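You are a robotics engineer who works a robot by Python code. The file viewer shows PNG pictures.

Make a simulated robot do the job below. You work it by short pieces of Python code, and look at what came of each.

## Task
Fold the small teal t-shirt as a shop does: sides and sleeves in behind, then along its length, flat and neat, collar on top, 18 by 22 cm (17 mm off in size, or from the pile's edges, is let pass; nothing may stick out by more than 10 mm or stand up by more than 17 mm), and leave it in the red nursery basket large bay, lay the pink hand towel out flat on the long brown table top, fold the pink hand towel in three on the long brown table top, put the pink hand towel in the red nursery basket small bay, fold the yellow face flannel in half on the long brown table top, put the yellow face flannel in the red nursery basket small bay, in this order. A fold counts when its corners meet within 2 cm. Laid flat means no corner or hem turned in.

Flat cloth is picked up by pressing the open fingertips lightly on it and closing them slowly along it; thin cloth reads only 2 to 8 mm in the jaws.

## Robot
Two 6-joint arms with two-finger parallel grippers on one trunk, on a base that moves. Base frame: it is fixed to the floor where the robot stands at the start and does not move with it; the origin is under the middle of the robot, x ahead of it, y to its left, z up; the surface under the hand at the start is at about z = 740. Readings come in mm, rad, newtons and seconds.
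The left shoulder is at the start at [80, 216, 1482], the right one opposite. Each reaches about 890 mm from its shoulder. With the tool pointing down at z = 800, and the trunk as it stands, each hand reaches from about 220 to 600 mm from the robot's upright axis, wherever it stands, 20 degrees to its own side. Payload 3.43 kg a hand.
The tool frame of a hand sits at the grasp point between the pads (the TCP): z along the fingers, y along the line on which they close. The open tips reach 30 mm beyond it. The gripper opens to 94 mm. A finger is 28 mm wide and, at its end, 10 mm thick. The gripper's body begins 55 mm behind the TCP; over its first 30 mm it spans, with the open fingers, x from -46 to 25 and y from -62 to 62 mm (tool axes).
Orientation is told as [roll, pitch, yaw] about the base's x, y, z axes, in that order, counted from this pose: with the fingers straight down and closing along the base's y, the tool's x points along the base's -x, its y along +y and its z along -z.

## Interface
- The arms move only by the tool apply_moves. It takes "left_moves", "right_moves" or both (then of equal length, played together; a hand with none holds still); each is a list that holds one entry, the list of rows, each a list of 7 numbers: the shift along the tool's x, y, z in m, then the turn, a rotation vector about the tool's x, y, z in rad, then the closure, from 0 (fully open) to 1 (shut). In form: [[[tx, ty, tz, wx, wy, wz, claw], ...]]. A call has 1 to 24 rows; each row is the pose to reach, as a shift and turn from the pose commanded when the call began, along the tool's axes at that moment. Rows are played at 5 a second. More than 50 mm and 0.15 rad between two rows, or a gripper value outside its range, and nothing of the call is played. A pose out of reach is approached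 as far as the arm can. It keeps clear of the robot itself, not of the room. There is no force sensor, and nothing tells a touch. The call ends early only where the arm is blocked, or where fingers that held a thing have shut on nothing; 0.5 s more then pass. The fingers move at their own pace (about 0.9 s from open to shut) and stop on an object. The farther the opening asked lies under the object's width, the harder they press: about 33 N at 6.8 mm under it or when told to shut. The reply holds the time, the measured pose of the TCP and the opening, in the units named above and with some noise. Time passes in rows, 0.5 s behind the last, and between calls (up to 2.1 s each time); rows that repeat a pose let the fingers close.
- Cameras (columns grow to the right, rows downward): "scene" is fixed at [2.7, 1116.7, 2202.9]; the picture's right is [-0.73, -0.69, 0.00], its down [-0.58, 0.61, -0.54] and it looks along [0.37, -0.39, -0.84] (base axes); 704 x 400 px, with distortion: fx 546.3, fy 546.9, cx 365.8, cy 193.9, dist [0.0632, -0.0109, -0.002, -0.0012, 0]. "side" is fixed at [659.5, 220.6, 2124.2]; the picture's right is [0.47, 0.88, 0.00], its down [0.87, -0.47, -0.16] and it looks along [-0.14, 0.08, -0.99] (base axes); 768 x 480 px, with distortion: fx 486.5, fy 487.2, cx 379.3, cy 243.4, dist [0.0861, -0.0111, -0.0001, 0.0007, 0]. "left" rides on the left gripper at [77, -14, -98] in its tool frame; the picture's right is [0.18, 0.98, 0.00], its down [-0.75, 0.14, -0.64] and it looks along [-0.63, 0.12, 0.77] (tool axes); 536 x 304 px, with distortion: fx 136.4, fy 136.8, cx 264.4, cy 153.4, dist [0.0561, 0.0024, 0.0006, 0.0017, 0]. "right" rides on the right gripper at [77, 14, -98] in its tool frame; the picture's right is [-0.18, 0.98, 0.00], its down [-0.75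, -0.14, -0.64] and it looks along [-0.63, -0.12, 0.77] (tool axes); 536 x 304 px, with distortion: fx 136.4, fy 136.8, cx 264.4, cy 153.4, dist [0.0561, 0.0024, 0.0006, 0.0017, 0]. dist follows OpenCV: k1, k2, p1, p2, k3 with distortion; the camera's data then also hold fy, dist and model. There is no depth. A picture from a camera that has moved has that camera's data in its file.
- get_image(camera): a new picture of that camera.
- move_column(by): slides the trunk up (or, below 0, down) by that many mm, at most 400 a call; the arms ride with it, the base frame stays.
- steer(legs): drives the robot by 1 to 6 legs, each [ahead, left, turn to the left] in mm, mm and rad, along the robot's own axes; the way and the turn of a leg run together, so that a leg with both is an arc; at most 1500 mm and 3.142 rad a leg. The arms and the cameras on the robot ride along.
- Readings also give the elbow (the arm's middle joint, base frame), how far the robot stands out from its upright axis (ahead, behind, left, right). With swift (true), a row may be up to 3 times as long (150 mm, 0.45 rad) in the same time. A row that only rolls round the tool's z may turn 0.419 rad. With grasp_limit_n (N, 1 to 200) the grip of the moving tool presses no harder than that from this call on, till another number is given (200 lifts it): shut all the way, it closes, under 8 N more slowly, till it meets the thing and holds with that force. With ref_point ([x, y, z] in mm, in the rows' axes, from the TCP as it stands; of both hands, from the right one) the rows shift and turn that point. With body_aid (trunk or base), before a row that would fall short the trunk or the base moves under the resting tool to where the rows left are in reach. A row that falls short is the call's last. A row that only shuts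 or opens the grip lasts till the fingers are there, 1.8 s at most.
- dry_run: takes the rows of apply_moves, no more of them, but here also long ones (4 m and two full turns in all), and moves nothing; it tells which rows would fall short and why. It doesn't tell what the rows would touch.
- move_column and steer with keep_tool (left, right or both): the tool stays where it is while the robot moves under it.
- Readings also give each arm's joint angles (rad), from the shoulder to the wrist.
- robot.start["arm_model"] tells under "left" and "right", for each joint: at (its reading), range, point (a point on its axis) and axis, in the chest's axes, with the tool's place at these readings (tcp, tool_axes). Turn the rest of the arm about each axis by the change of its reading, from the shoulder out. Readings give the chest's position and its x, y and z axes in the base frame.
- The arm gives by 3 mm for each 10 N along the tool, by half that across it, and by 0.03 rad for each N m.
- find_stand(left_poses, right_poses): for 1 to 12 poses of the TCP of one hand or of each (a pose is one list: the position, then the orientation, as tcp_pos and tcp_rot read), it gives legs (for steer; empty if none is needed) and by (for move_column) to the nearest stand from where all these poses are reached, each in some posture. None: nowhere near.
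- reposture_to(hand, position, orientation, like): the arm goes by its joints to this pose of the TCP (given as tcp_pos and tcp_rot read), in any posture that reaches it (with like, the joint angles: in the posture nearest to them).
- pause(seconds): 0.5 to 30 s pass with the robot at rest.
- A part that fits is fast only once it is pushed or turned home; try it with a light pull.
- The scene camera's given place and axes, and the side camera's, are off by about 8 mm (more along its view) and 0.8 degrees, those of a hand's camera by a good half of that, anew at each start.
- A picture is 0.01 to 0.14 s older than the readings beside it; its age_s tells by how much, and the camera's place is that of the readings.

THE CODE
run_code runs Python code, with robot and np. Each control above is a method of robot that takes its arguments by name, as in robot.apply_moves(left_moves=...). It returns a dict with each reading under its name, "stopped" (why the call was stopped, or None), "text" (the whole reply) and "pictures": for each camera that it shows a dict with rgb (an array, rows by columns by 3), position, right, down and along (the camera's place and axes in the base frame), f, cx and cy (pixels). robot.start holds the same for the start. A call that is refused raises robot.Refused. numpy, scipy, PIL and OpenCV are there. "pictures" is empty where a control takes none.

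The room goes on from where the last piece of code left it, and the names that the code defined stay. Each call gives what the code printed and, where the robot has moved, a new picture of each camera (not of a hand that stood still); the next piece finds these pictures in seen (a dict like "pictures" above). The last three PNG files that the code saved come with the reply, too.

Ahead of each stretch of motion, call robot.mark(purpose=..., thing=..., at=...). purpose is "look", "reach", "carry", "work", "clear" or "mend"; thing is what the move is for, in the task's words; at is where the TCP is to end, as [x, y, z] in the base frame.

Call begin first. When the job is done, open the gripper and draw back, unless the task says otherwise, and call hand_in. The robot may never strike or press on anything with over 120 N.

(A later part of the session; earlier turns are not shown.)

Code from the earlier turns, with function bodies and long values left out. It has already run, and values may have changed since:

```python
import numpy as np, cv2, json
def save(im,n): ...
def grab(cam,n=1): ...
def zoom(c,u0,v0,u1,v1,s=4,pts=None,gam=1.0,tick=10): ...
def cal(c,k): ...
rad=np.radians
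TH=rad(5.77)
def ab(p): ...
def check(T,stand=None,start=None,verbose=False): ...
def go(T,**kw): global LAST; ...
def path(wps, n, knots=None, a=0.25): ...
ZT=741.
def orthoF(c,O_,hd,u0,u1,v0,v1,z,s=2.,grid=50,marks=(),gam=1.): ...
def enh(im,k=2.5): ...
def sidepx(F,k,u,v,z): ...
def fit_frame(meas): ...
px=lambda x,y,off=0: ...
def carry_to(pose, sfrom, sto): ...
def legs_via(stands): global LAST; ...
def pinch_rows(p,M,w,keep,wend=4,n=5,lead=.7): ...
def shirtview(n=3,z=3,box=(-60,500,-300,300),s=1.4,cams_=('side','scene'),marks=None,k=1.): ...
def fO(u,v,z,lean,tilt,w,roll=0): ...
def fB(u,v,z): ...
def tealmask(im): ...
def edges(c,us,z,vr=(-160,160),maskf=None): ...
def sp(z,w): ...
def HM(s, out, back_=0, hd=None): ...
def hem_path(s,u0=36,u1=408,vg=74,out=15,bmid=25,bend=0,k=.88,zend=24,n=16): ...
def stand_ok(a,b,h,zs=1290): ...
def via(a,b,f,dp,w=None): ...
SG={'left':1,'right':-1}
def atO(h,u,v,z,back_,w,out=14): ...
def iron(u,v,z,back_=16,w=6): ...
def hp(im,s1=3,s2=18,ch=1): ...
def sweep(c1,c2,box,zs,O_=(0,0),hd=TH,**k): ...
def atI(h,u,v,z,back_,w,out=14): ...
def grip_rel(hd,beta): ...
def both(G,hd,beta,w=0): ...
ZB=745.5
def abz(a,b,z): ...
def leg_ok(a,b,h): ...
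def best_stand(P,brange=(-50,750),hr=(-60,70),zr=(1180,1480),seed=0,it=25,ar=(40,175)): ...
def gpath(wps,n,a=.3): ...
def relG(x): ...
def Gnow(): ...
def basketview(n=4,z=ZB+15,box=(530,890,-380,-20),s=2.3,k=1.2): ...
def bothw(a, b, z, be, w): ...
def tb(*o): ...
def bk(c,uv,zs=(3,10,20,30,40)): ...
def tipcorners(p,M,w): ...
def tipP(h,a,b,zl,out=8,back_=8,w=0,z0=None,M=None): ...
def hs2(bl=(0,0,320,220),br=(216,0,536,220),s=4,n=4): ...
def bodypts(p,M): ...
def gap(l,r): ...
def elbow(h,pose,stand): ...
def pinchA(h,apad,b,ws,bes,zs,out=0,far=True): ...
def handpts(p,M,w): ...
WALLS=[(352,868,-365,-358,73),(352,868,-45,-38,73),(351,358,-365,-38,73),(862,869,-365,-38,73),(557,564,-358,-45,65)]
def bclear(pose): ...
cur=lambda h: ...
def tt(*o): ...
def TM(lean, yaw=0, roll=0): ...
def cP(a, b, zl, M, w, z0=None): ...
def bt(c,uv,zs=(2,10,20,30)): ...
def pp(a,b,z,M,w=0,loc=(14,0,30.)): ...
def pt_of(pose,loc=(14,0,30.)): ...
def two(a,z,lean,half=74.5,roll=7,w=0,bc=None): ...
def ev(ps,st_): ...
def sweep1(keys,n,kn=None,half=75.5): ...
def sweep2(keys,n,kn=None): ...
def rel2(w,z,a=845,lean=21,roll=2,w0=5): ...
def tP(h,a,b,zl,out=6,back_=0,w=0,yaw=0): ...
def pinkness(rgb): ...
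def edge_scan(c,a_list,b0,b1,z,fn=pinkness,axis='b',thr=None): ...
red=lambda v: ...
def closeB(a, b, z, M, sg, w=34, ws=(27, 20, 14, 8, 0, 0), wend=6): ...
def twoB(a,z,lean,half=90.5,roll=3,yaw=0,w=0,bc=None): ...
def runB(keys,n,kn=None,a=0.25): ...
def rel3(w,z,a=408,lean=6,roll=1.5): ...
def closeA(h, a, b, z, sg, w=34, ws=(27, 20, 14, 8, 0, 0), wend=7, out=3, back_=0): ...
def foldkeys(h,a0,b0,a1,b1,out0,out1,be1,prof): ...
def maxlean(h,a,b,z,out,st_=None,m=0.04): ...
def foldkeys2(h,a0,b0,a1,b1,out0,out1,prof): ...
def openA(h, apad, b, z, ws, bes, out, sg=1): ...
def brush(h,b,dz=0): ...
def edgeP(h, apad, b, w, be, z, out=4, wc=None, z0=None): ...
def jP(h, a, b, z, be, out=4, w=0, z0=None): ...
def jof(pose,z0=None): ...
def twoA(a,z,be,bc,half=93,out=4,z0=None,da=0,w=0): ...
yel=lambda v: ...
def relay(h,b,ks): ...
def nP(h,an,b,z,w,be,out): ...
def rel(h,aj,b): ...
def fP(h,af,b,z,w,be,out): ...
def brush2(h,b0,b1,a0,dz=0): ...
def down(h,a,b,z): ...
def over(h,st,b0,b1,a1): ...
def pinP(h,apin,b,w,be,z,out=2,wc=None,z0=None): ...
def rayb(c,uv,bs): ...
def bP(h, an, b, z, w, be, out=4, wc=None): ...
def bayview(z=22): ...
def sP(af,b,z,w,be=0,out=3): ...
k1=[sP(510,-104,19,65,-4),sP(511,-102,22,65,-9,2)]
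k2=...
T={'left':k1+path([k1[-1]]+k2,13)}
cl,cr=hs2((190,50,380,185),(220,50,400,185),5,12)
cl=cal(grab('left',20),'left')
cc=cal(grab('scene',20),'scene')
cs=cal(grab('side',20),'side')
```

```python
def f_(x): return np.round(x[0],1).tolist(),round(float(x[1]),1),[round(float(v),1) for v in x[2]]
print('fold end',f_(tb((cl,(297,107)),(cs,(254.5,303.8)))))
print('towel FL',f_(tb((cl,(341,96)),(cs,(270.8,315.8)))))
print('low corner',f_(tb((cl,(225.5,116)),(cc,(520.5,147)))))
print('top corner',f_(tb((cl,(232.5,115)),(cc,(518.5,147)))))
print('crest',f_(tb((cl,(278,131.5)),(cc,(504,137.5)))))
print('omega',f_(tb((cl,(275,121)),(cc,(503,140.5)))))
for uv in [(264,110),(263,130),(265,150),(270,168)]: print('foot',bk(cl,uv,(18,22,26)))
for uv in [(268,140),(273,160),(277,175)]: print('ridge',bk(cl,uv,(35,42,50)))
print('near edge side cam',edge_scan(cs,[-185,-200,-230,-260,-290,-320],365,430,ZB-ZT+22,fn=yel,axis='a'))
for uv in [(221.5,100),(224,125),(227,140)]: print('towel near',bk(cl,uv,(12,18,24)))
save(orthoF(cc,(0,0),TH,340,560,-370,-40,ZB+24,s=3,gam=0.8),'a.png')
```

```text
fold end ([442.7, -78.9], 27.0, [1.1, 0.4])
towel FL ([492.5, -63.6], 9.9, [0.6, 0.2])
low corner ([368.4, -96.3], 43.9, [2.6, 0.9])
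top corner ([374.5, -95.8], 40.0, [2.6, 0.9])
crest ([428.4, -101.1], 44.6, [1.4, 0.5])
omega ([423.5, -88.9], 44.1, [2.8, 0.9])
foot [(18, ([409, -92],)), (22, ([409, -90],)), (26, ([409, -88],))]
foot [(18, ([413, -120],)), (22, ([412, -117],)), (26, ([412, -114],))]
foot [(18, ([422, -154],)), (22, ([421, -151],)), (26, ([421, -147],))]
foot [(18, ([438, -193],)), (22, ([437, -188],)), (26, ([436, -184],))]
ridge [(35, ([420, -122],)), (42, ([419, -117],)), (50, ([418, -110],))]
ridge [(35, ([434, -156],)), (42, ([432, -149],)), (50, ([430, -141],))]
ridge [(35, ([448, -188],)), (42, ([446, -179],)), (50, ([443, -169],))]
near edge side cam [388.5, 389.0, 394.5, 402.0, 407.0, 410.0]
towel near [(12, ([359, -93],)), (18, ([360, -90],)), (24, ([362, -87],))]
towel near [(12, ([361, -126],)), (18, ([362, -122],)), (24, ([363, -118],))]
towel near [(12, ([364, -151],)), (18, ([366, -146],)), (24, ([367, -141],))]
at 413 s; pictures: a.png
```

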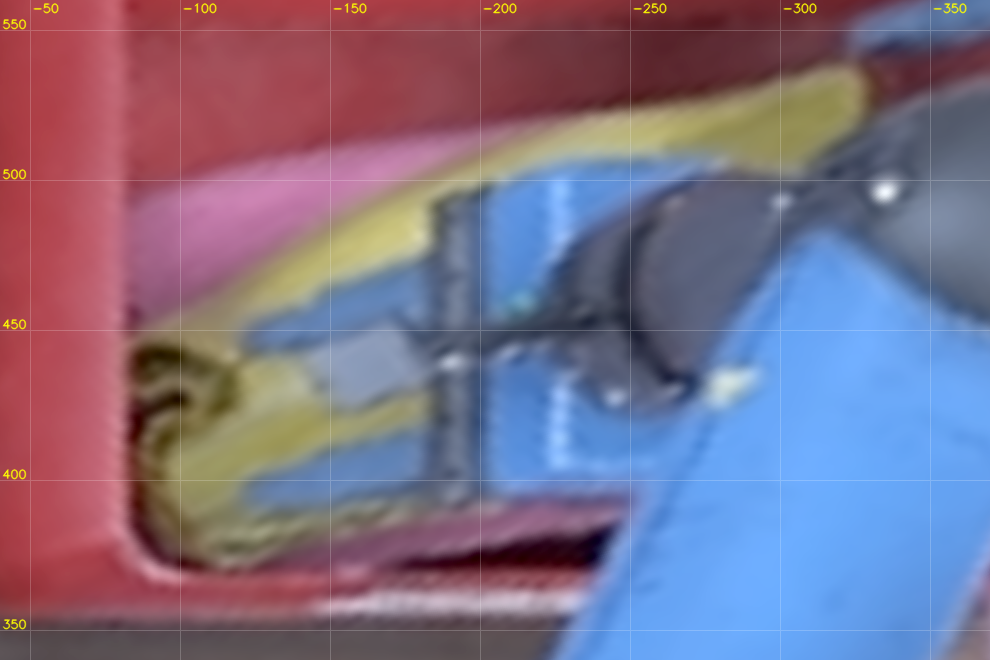

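```python
bs_=[-85,-95,-105,-115,-125,-135,-150,-170]
def yel2(v): return v[:,1]-v[:,2]
for z in (16,22): print(z,edge_scan(cs,bs_[:3],480,440,ZB-ZT+z,fn=yel2,axis='a'),edge_scan(cs,bs_[3:],515,452,ZB-ZT+z,fn=yel2,axis='a'))
print('scene',edge_scan(cc,[-100,-115,-125,-135,-150,-170],515,450,ZB-ZT+20,fn=yel2,axis='a'))
def yP(an,bn,z,w,yaw,be=0,out=2,wc=None):
    # left hand, near pad's tip centre at (an,bn), closing direction turned by yaw; z = lowest point over the basket floor
    M=HM(SG['left'],out,be,TH+rad(yaw)); d=w/2*np.cos(rad(be))
    p=tipP('left',an+d*np.cos(rad(yaw)),bn+d*np.sin(rad(yaw)),z,w=w,z0=ZB,M=M); return (p[0],p[1],w if wc is None else wc)
```

```text
16 [447.0, 449.5, 454.0] [459.0, 464.5, 470.0, 480.5, 492.0]
22 [447.5, 450.5, 456.0] [460.0, 466.0, 472.0, 482.5, 493.5]
scene [454.5, 460.0, 470.5, 515.0, 515.0, 515.0]
at 413 s; pictures: none, as the robot has not moved
```

```python
nv=np.array([np.cos(rad(26)),np.sin(rad(26))]); A0=np.array([458.5,-112])
def gP(d,z,w,be=0,wc=None): q=A0-d*nv; return yP(q[0],q[1],z,w,26,be,2,wc)
K=[yP(436,-112,59,30,15,0,3),gP(8,50,23),gP(9,38,23),gP(16,19,23),gP(17,14.2,23)]
T={'left':path([cur('left')]+K,11)}
check({'left':T['left'],'right':[cur('right')]*11}); print([bclear(p) for p in T['left']])
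for p_ in T['left']: print(np.round(jof(p_,ZB),0),round(p_[2]),end=' ')
```

```text
rows 11 margin {'left': 0.29, 'right': 0.33} clear 67 step 15.8 0.06
[21.5, 30.5, 40.6, 41.2, 40.6, 40.0, 39.6, 39.4, 39.4, 37.7, 30.9]
[ 417. -104.   58.] 39 [ 426. -105.   59.] 37 [ 435. -106.   59.] 35 [ 444. -107.   60.] 33 [ 450. -108.   60.] 30 [ 455. -109.   59.] 28 [ 459. -110.   57.] 26 [ 461. -110.   52.] 24 [ 461. -111.   38.] 23 [ 455. -113.   23.] 23 [ 454. -114.   15.] 23
at 413 s; pictures: none, as the robot has not moved
```

```python
T={'left':path([cur('left')]+K,12,knots=np.array([0,.2,.42,.56,.84,1.]))}
check({'left':T['left'],'right':[cur('right')]*12})
robot.mark(purpose='mend',thing='yellow face flannel',at=[float(x) for x in T['left'][-1][0]])
r=go(T)
cl=cal(grab('left',16),'left'); save(zoom(cl,170,70,330,190,6,gam=0.65),'a.png')
cc=cal(grab('scene',16),'scene'); cs=cal(grab('side',16),'side')
save(np.hstack([zoom(cc,480,112,530,158,12,gam=0.8),zoom(cs,228,280,278,326,12,gam=0.8)]),'b.png')
save(orthoF(cl,(0,0),TH,345,530,-205,-40,ZB+17,s=4,grid=20,gam=0.7),'c.png')
```

```text
rows 12 margin {'left': 0.29, 'right': 0.33} clear 67 step 16.0 0.123
t 415.3 stopped None stand [  23.7   -180.2      0.071 1383.   ]
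  left [462.3 -68.2 793. ] err [ 0.1 -0.9  2.8] [-0.001 -0.003  0.   ] w 23.5 q [-0.342, 0.079, 0.0, 1.524, 0.023, -1.576, -0.744]
  right [ 540.8 -247.3  835.7] err [-0.8 -0.4  0.3] [-0.002 -0.     0.   ] w 30.9 q [-0.223, 0.241, 0.0, 1.445, 0.068, -1.674, -1.37]
at 415 s; pictures: scene, left, side, a.png, b.png, c.png
```

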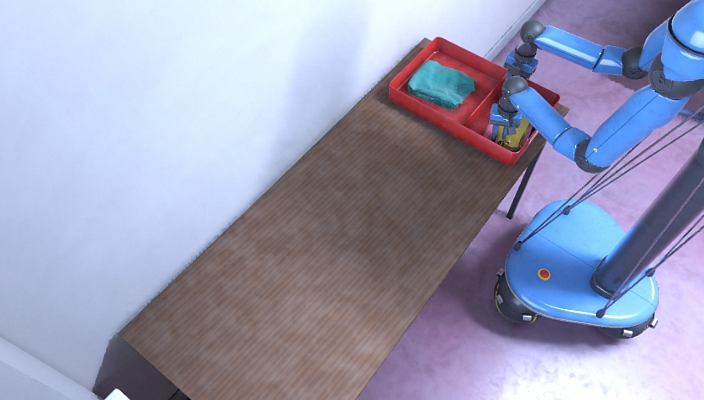

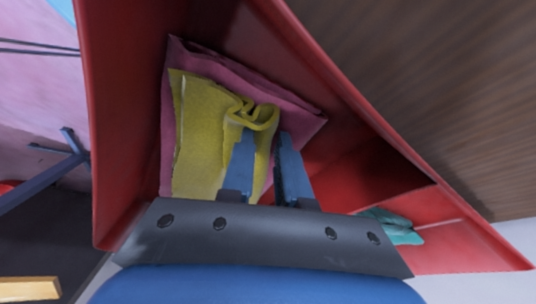

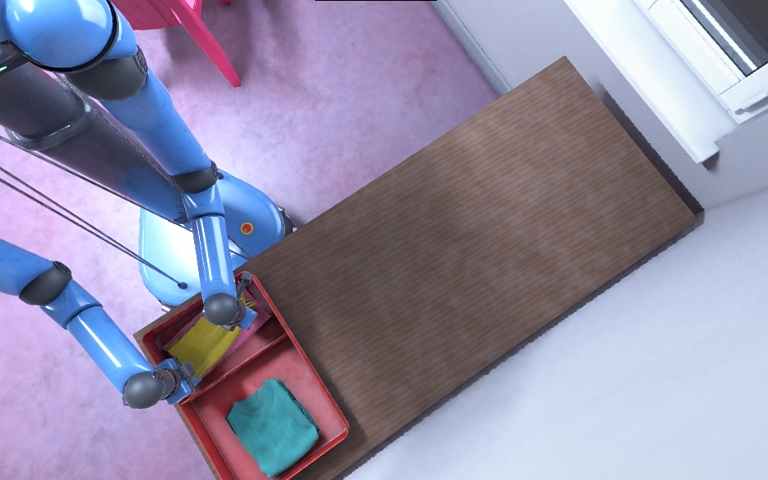

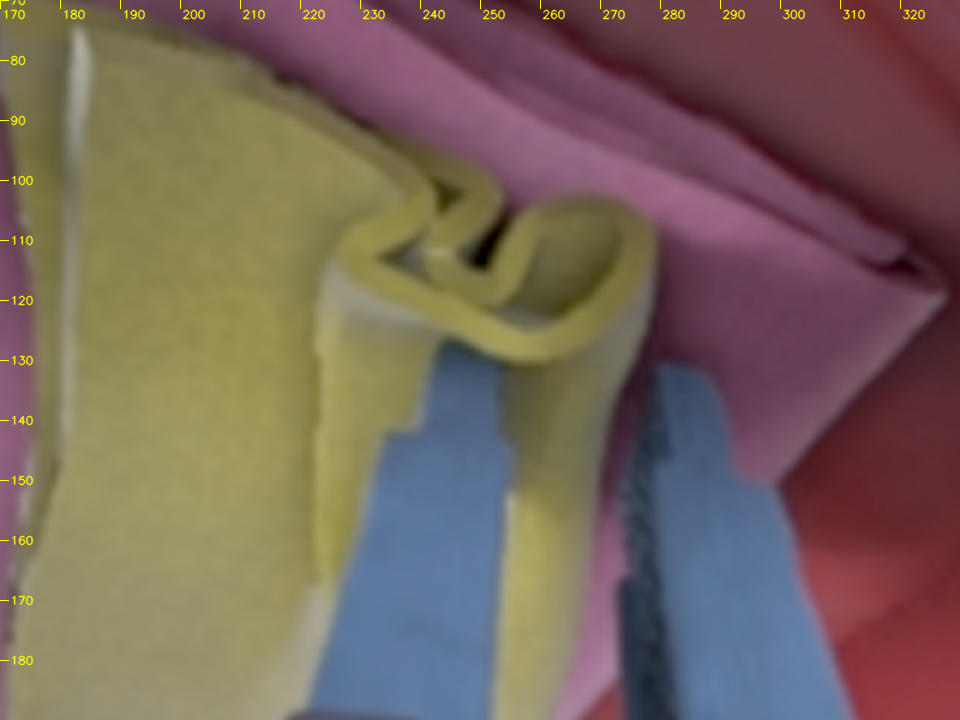

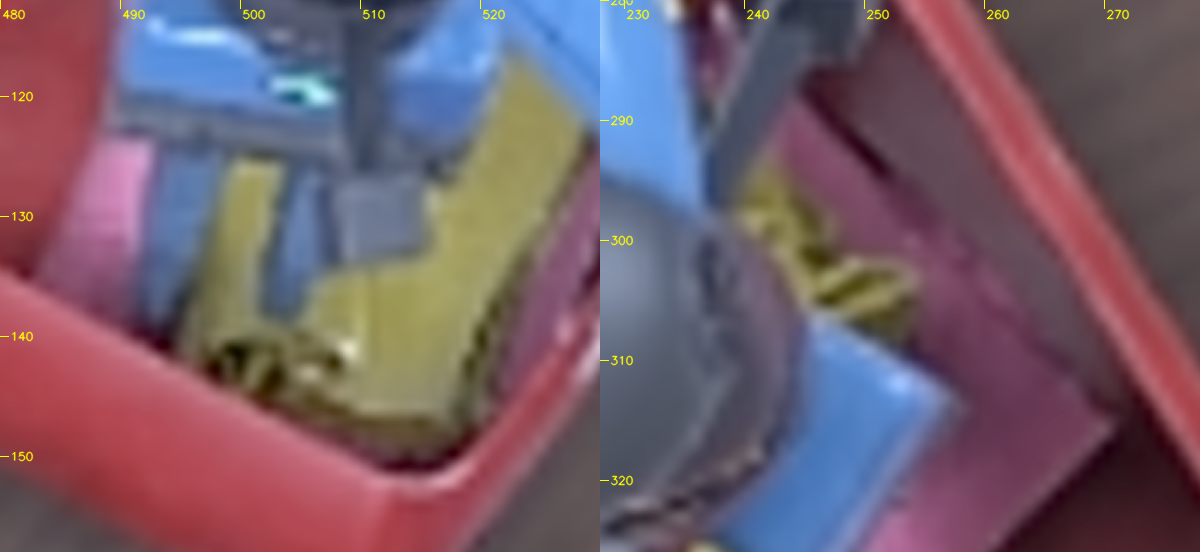

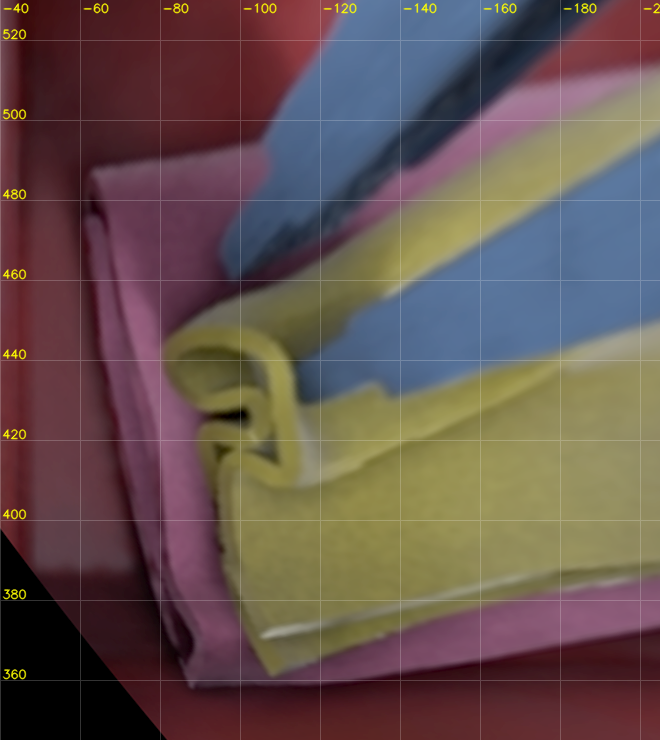

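```python
T={'left':[gP(17,z,w,be,wc) for z,w,be,wc in [(13.6,18,-3,18),(13.2,13,-5,13),(13.2,8,-6,0),(13.2,7,-6,0),(13.2,7,-6,0)]]}
check({'left':T['left'],'right':[cur('right')]*5})
robot.mark(purpose='mend',thing='yellow face flannel',at=[float(x) for x in T['left'][-1][0]])
r=go(T)
cl=cal(grab('left',16),'left'); save(zoom(cl,170,70,330,190,6,gam=0.65),'a.png')
print(jof(cur('left'),ZB))
```

```text
rows 5 margin {'left': 0.38, 'right': 0.34} clear 74 step 2.0 0.052
t 416.3 stopped None stand [  23.9   -180.3      0.071 1383.   ]
  left [459.4 -70.2 793.9] err [ 1.3 -0.3  3.5] [ 0.002 -0.003  0.001] w 4.8 q [-0.311, 0.113, 0.0, 1.482, 0.096, -1.641, -0.77]
  right [ 540.9 -247.5  835.6] err [-0.7 -0.6  0.2] [-0.002 -0.     0.   ] w 30.9 q [-0.223, 0.241, 0.0, 1.447, 0.068, -1.674, -1.37]
[ 446.349 -117.926   15.097]
at 416 s; pictures: scene, left, side, a.png
```

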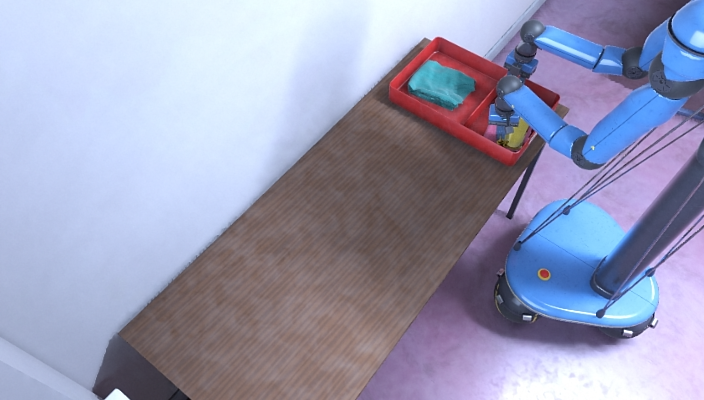

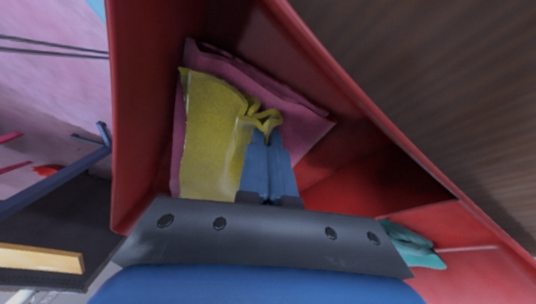

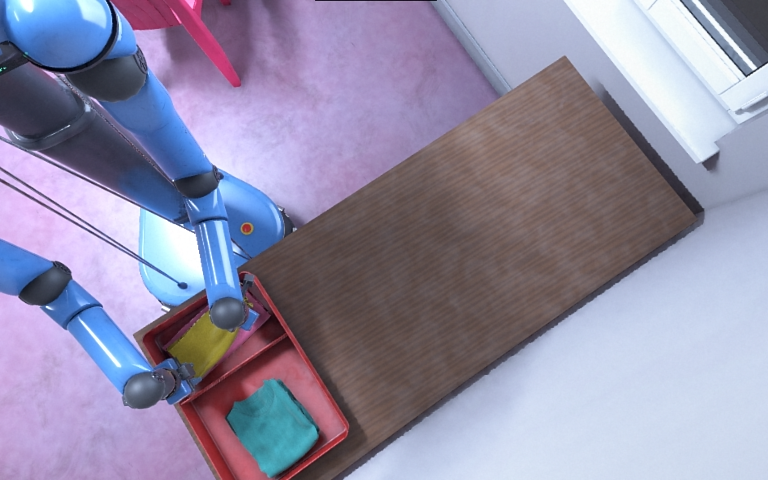

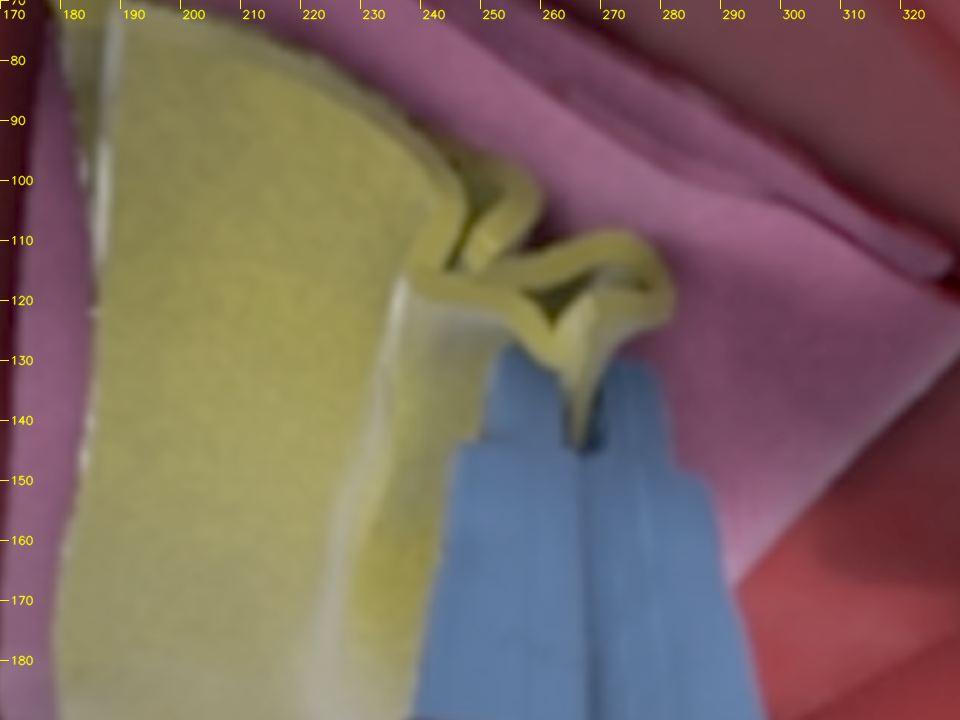

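```python
def qP(a,b,z,yaw,be,w=0,out=2): return tipP('left',a,b,z,w=w,z0=ZB,M=HM(SG['left'],out,be,TH+rad(yaw)))
k1=[qP(458,-120,14.6,23,-6),qP(471,-122,14.6,19,-6)]
k2=[qP(474,-121,24,16,-6),qP(484,-119,28,8,-6),qP(496,-117,27,0,-6)]
T={'left':path([cur('left')]+k1,6)+path([k1[-1]]+k2,8)}
check({'left':T['left'],'right':[cur('right')]*14}); print([bclear(p) for p in T['left']])
robot.mark(purpose='mend',thing='yellow face flannel',at=[float(x) for x in T['left'][-1][0]])
r=go(T)
cl,cr=hs2((125,50,315,185),(220,40,400,175),5,12)
cs=cal(grab('side',8),'side'); cc=cal(grab('scene',8),'scene')
def bayview(z=22): save(np.vstack([orthoF(cs,(0,0),TH,355,560,-370,-40,ZB+z,s=2.8),np.hstack([orthoF(cl,(0,0),TH,355,560,-205,-40,ZB+z,s=2.8,grid=20,gam=0.7),orthoF(cr,(0,0),TH,355,560,-370,-205,ZB+z,s=2.8,grid=20,gam=0.7)])[:,:924]]),'c.png')
bayview()
```

```text
rows 14 margin {'left': 0.34, 'right': 0.34} clear 55 step 6.0 0.047
[26.8, 28.7, 30.3, 31.8, 31.6, 31.2, 36.3, 41.1, 42.5, 42.7, 41.9, 41.5, 40.8, 38.9]
t 419.6 stopped None stand [  24.1   -180.2      0.071 1382.9  ]
  left [507.5 -65.9 804. ] err [-0.8 -0.7  0.2] [ 0.005 -0.001  0.002] w 4.6 q [-0.291, 0.271, 0.0, 1.306, 0.061, -1.663, -1.243]
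  right [ 541.  -247.4  835.6] err [-0.6 -0.5  0.2] [-0.002 -0.     0.   ] w 30.9 q [-0.223, 0.241, 0.0, 1.447, 0.068, -1.674, -1.37]
at 420 s; pictures: scene, left, side, a.png, b.png, c.png
```

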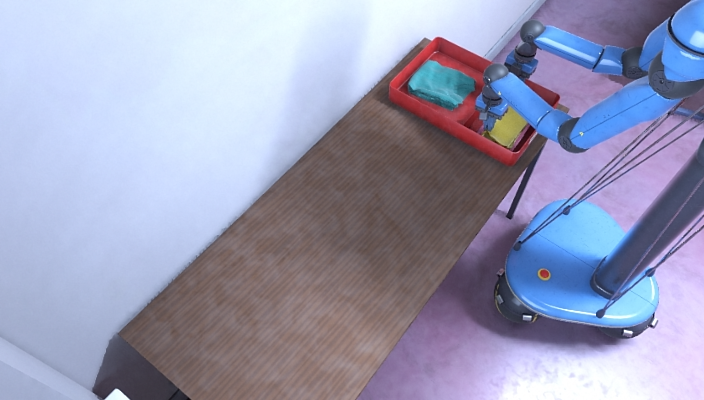

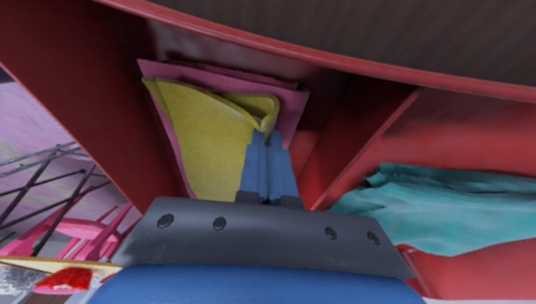

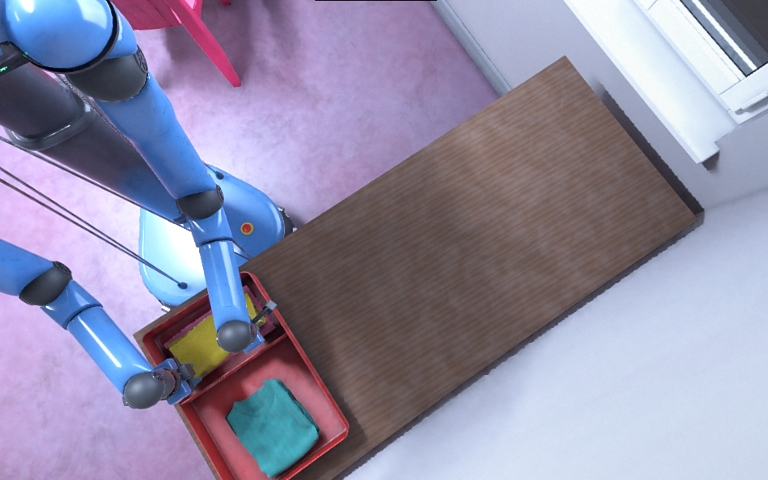

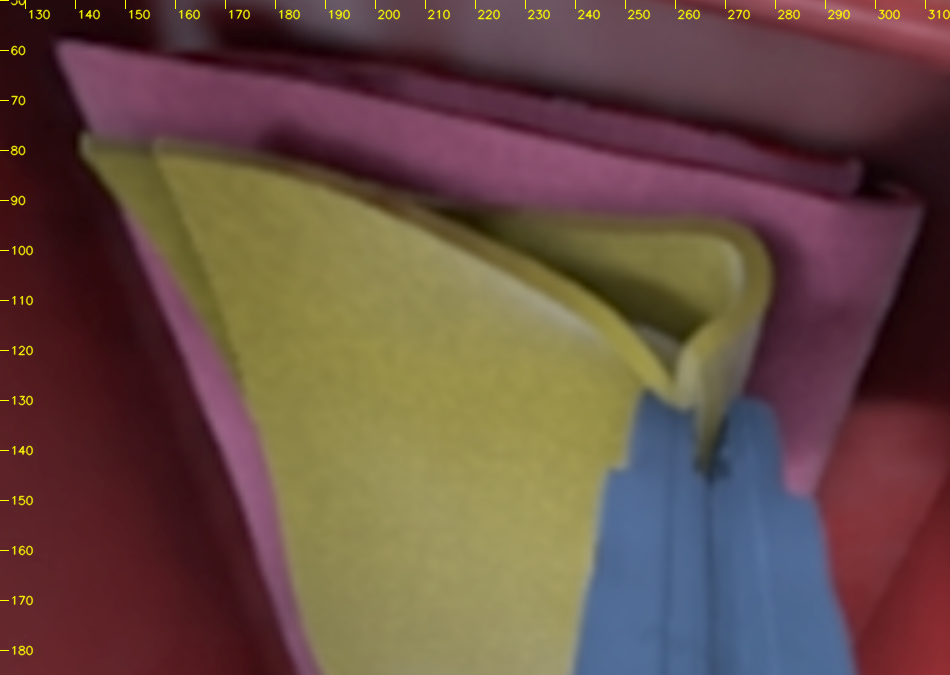

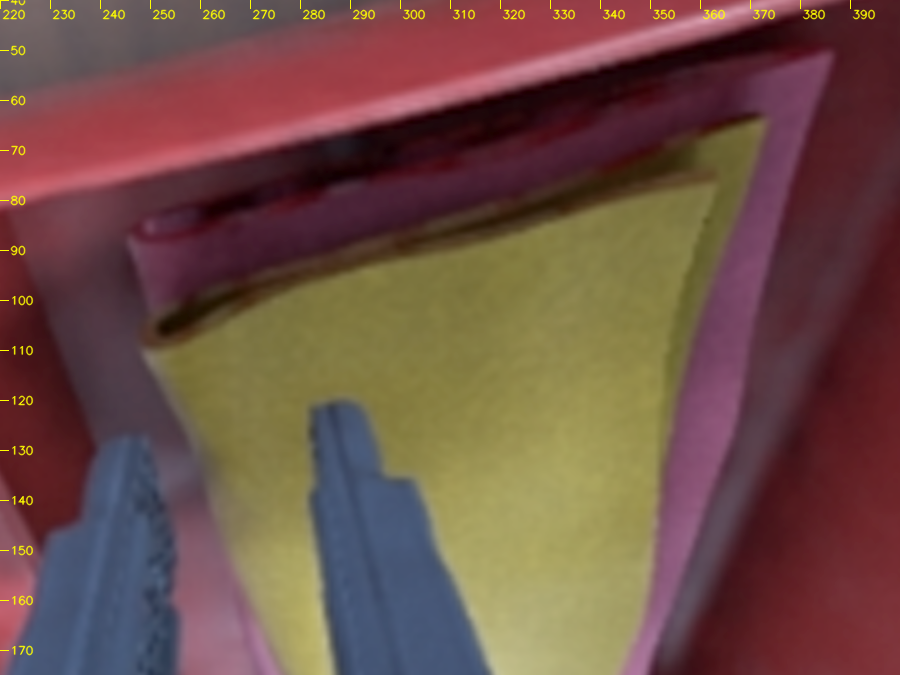

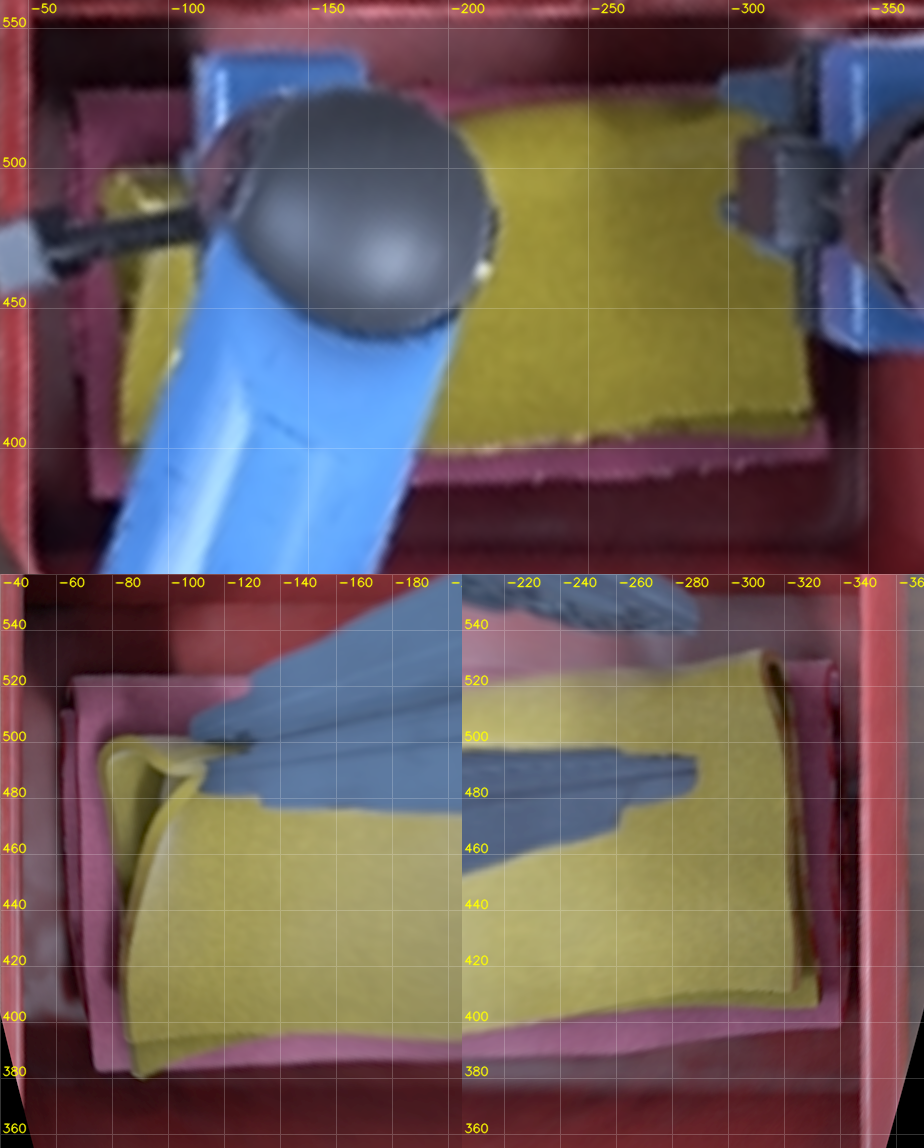

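```python
cL=cur('left'); print(jof(cL,ZB))
bl=-117
TL=[(cL[0],cL[1],11),bP('left',491.5,bl,29,18,-6,2),bP('left',493,bl,30,23,-5,2),bP('left',497,bl,37,24,-4,2),bP('left',498,bl,48,26,-2,3),bP('left',492,bl,60,28,0,3),bP('left',486,bl,68,30,1,4)]
T={'left':TL}; check({'left':TL,'right':[cur('right')]*7}); print([bclear(p) for p in TL])
if min(bclear(p) for p in TL)>8:
    robot.mark(purpose='clear',thing='yellow face flannel',at=[float(x) for x in TL[-1][0]])
    r=go(T)
    cl,cr=hs2((150,40,330,175),(220,40,400,175),5,16)
    cs=cal(grab('side',8),'side'); cc=cal(grab('scene',8),'scene'); bayview()
```

```text
[ 496.    -117.      28.531]
rows 7 margin {'left': 0.32, 'right': 0.33} clear 53 step 13.4 0.039
[33.4, 25.5, 19.8, 16.0, 14.4, 23.7, 31.1]
t 422.3 stopped None stand [  24.2   -180.1      0.071 1382.9  ]
  left [508.7 -64.7 843.8] err [-0.8 -0.7  0.4] [ 0.002 -0.003  0.002] w 29.6 q [-0.29, 0.19, 0.0, 1.541, 0.059, -1.691, -1.243]
  right [ 541.1 -247.3  835.6] err [-0.5 -0.4  0.2] [-0.002 -0.     0.   ] w 30.9 q [-0.223, 0.241, 0.0, 1.447, 0.068, -1.674, -1.37]
at 422 s; pictures: scene, left, side, a.png, b.png, c.png
```

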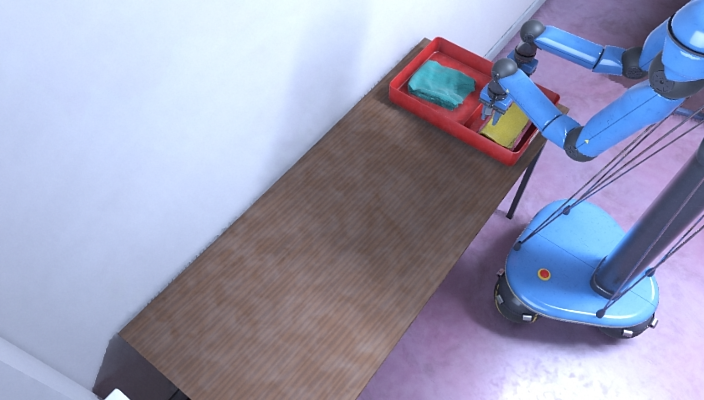

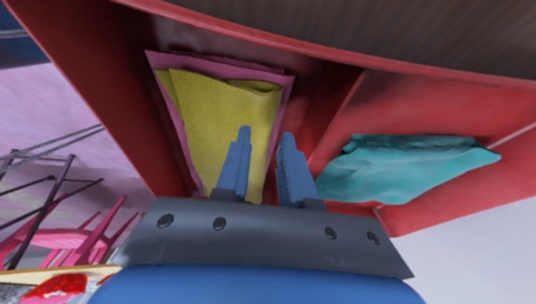

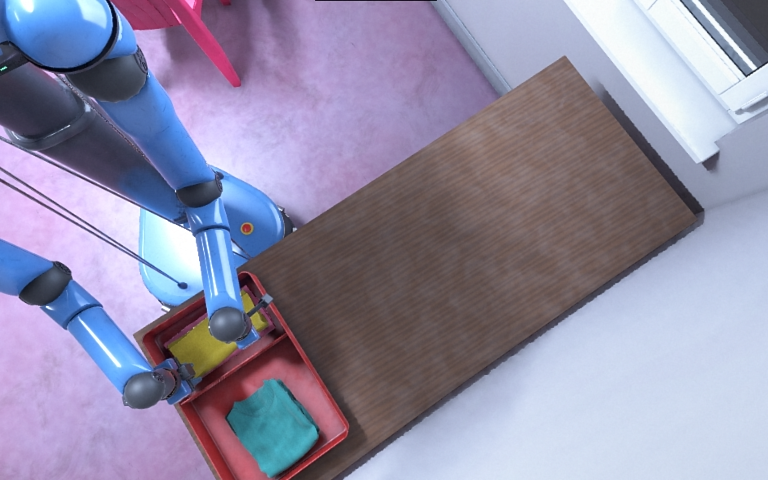

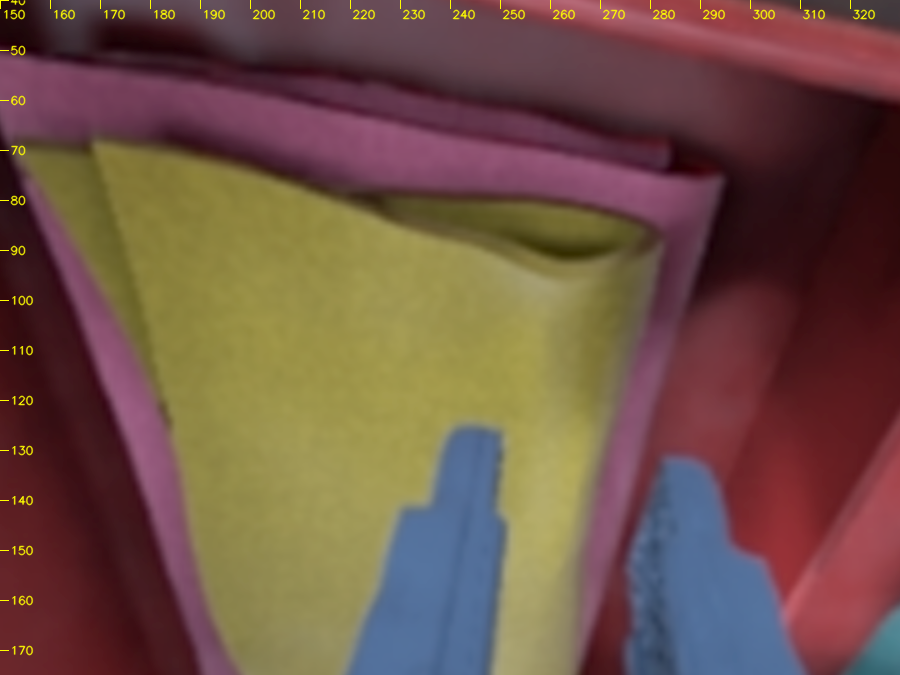

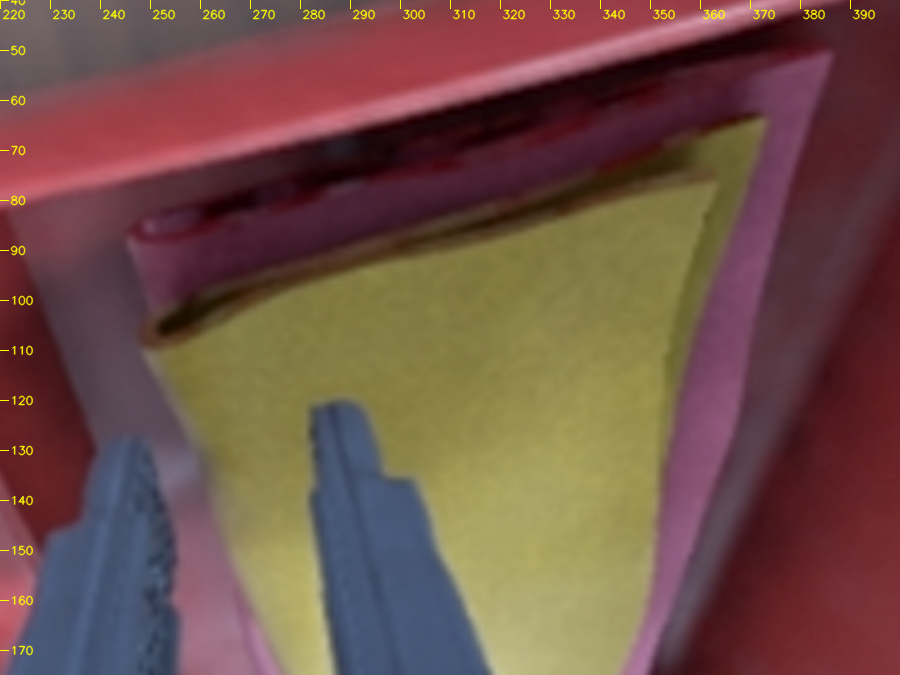

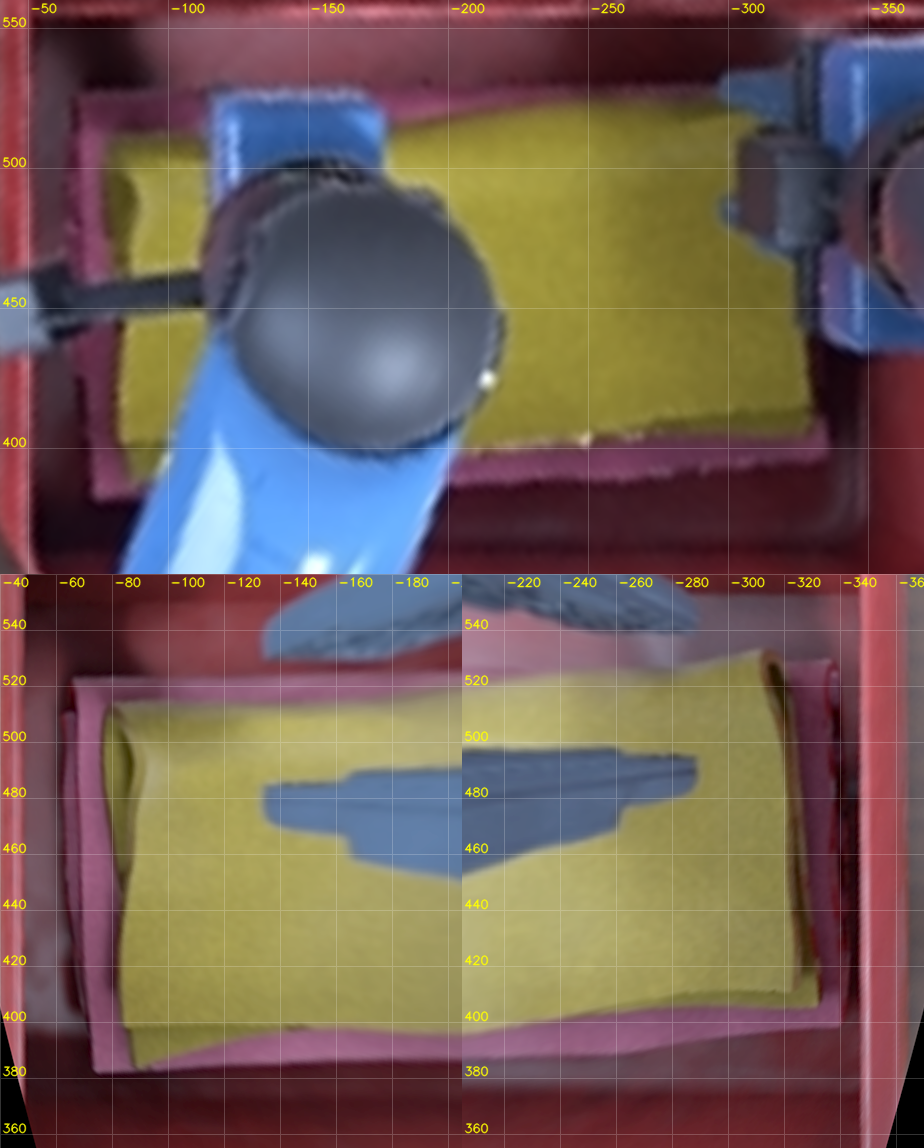

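```python
cl1=cal(grab('left',30),'left'); cr1=cal(grab('right',30),'right'); cs=cal(grab('side',30),'side'); cc=cal(grab('scene',30),'scene')
def enh(im):
    f=im.astype(float); lo,hi=np.percentile(f,1),np.percentile(f,99.5); return np.clip((f-lo)/(hi-lo),0,1).__pow__(0.8).__mul__(255).astype(np.uint8)
save(zoom(cl1,138,40,198,90,15,gam=0.55),'a.png')
save(np.hstack([zoom(cs,234,278,260,304,22,gam=0.7),zoom(cc,498,130,524,156,22,gam=0.7)]),'b.png')
save(zoom(cr1,335,38,395,88,15,gam=0.55),'c.png')
print(np.ravel(ab(cl1['position'])),cl1['position'][2]-ZB,np.ravel(ab(cr1['position'])),cr1['position'][2]-ZB)
```

```text
[483.151 -31.979] 181.62857016914154 [ 500.762 -383.932] 177.31866761787307
at 422 s; pictures: a.png, b.png, c.png
```

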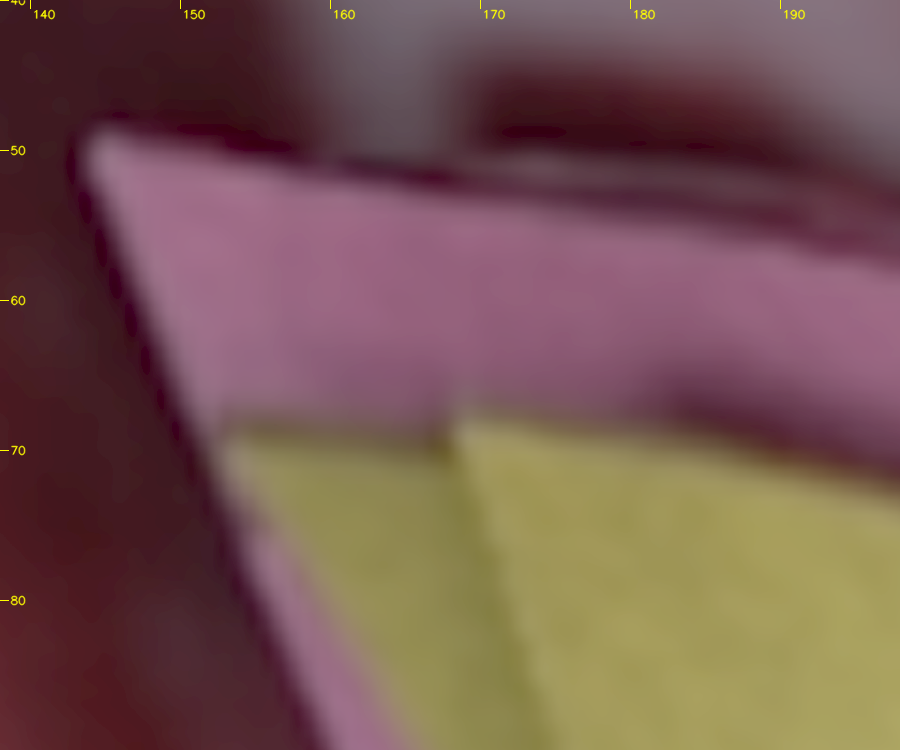

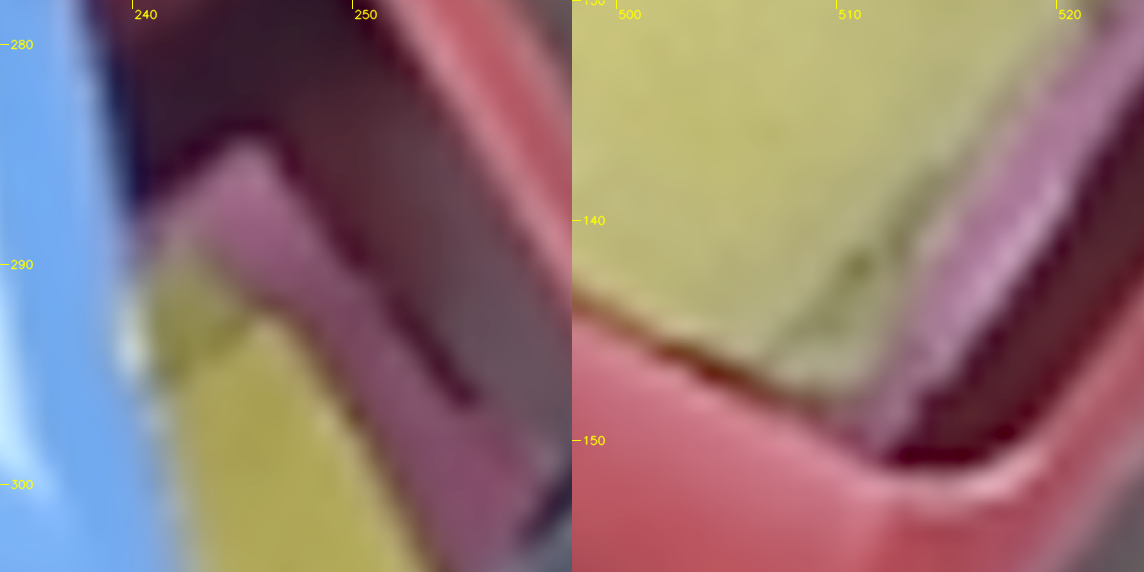

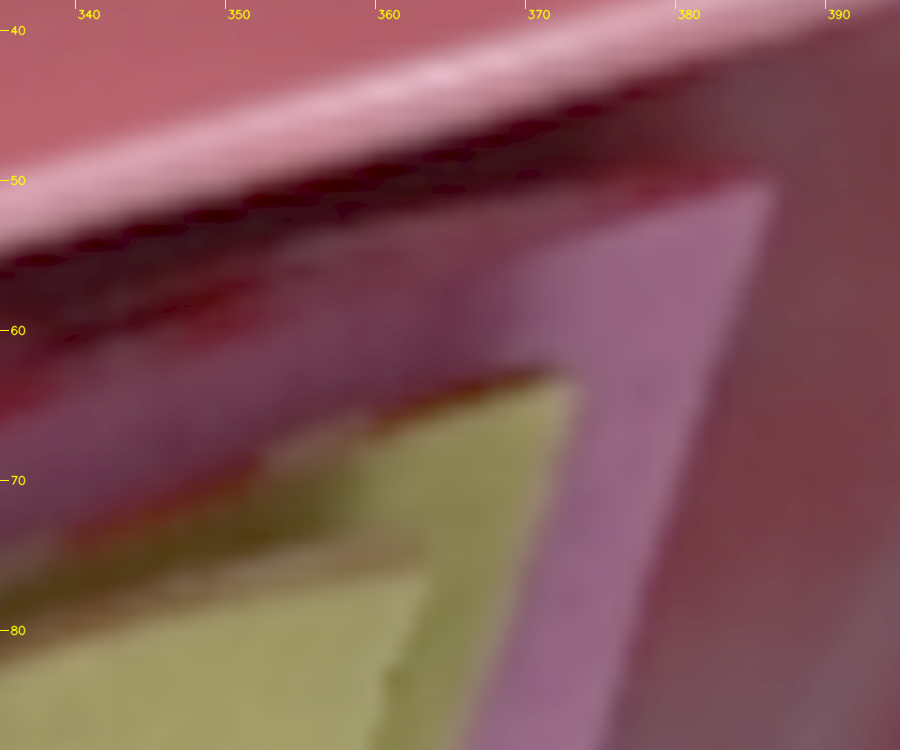

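```python
print('L low',f_(tb((cl1,(152.7,68.7)),(cs,(242.3,288.3)))),bk(cl1,(152.7,68.7),(16,20,24,28)),bk(cs,(242.3,288.3),(20,)))
print('L top',f_(tb((cl1,(168.2,67.8)),(cs,(246.3,292)))),bk(cl1,(168.2,67.8),(20,24,28,32)),bk(cs,(246.3,292),(24,)))
print('towel NL',f_(tb((cl1,(143.6,48.4)),(cs,(245.4,284)))))
print('R low',bk(cr1,(373.5,63.2),(16,20,24,28)))
print('R top',bk(cr1,(363.5,75),(20,24,28,32)))
print('towel NR',bk(cr1,(386.7,50),(12,16,20,24)))
```

```text
L low ([387.7, -85.4], 28.4, [0.6, 0.1]) [(16, ([380, -90],)), (20, ([383, -89],)), (24, ([385, -87],)), (28, ([388, -86],))] [(20, ([386, -87],))]
L top ([402.8, -81.1], 30.5, [0.2, 0.0]) [(20, ([397, -85],)), (24, ([399, -83],)), (28, ([402, -82],)), (32, ([404, -81],))] [(24, ([401, -82],))]
towel NL ([379.9, -73.8], 18.2, [0.3, 0.1])
R low [(16, ([402, -330],)), (20, ([404, -331],)), (24, ([407, -333],)), (28, ([409, -334],))]
R top [(20, ([410, -323],)), (24, ([412, -324],)), (28, ([415, -326],)), (32, ([417, -328],))]
towel NR [(12, ([392, -337],)), (16, ([395, -338],)), (20, ([397, -339],)), (24, ([400, -341],))]
at 422 s; pictures: none, as the robot has not moved
```

```python
KL=[jP('left',494,-112,100,5,4,36,ZB),jP('left',452,-100,152,14,5,70,ZB),jP('left',392,-92,178,23,6,94,ZB)]
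KR=[jP('right',503,-299,96,5,4,36,ZB),jP('right',455,-308,151,14,5,70,ZB),jP('right',392,-316,178,23,6,94,ZB)]
T={'left':path([cur('left')]+KL,12),'right':path([cur('right')]+KR,12)}
check(T); print([[bclear(p) for p in T[h]] for h in T])
```

```text
rows 12 margin {'left': 0.23, 'right': 0.22} clear 58 step 18.9 0.041
[[32.7, 39.8, 52.6, 62.7, 68.1, 73.8, 78.4, 80.8, 79.4, 80.0, 81.2, 82.1], [19.0, 26.7, 42.3, 55.1, 61.9, 68.7, 74.4, 78.8, 79.3, 79.6, 81.1, 82.1]]
at 422 s; pictures: none, as the robot has not moved
```

```python
robot.mark(purpose='clear',thing='yellow face flannel',at=[float(x) for x in KL[-1][0]])
r=go(T)
cl=cal(grab('left',24),'left'); cr=cal(grab('right',24),'right'); cs=cal(grab('side',24),'side'); cc=cal(grab('scene',24),'scene')
save(np.hstack([orthoF(cs,(0,0),TH,340,880,-380,-25,ZB+22,s=1.9),orthoF(cc,(0,0),TH,340,880,-380,-25,ZB+22,s=1.9)]),'a.png')
save(zoom(cl,200,30,360,170,6,gam=0.7),'b.png'); save(zoom(cr,170,30,330,170,6,gam=0.7),'c.png')
```

```text
t 425.2 stopped None stand [  24.    -180.1      0.071 1382.9  ]
  left [386.3 -50.7 951.8] err [-1.  -0.5  0.8] [-0.002  0.    -0.006] w 91.6 q [-0.414, -0.291, 0.0, 2.344, -0.07, -1.642, -1.173]
  right [ 409.9 -279.9  951.2] err [-0.6 -0.6  0.2] [ 0.001  0.004 -0.002] w 94.0 q [-0.288, -0.295, 0.0, 2.346, 0.003, -1.639, -1.332]
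at 425 s; pictures: scene, right, left, side, a.png, b.png, c.png
```

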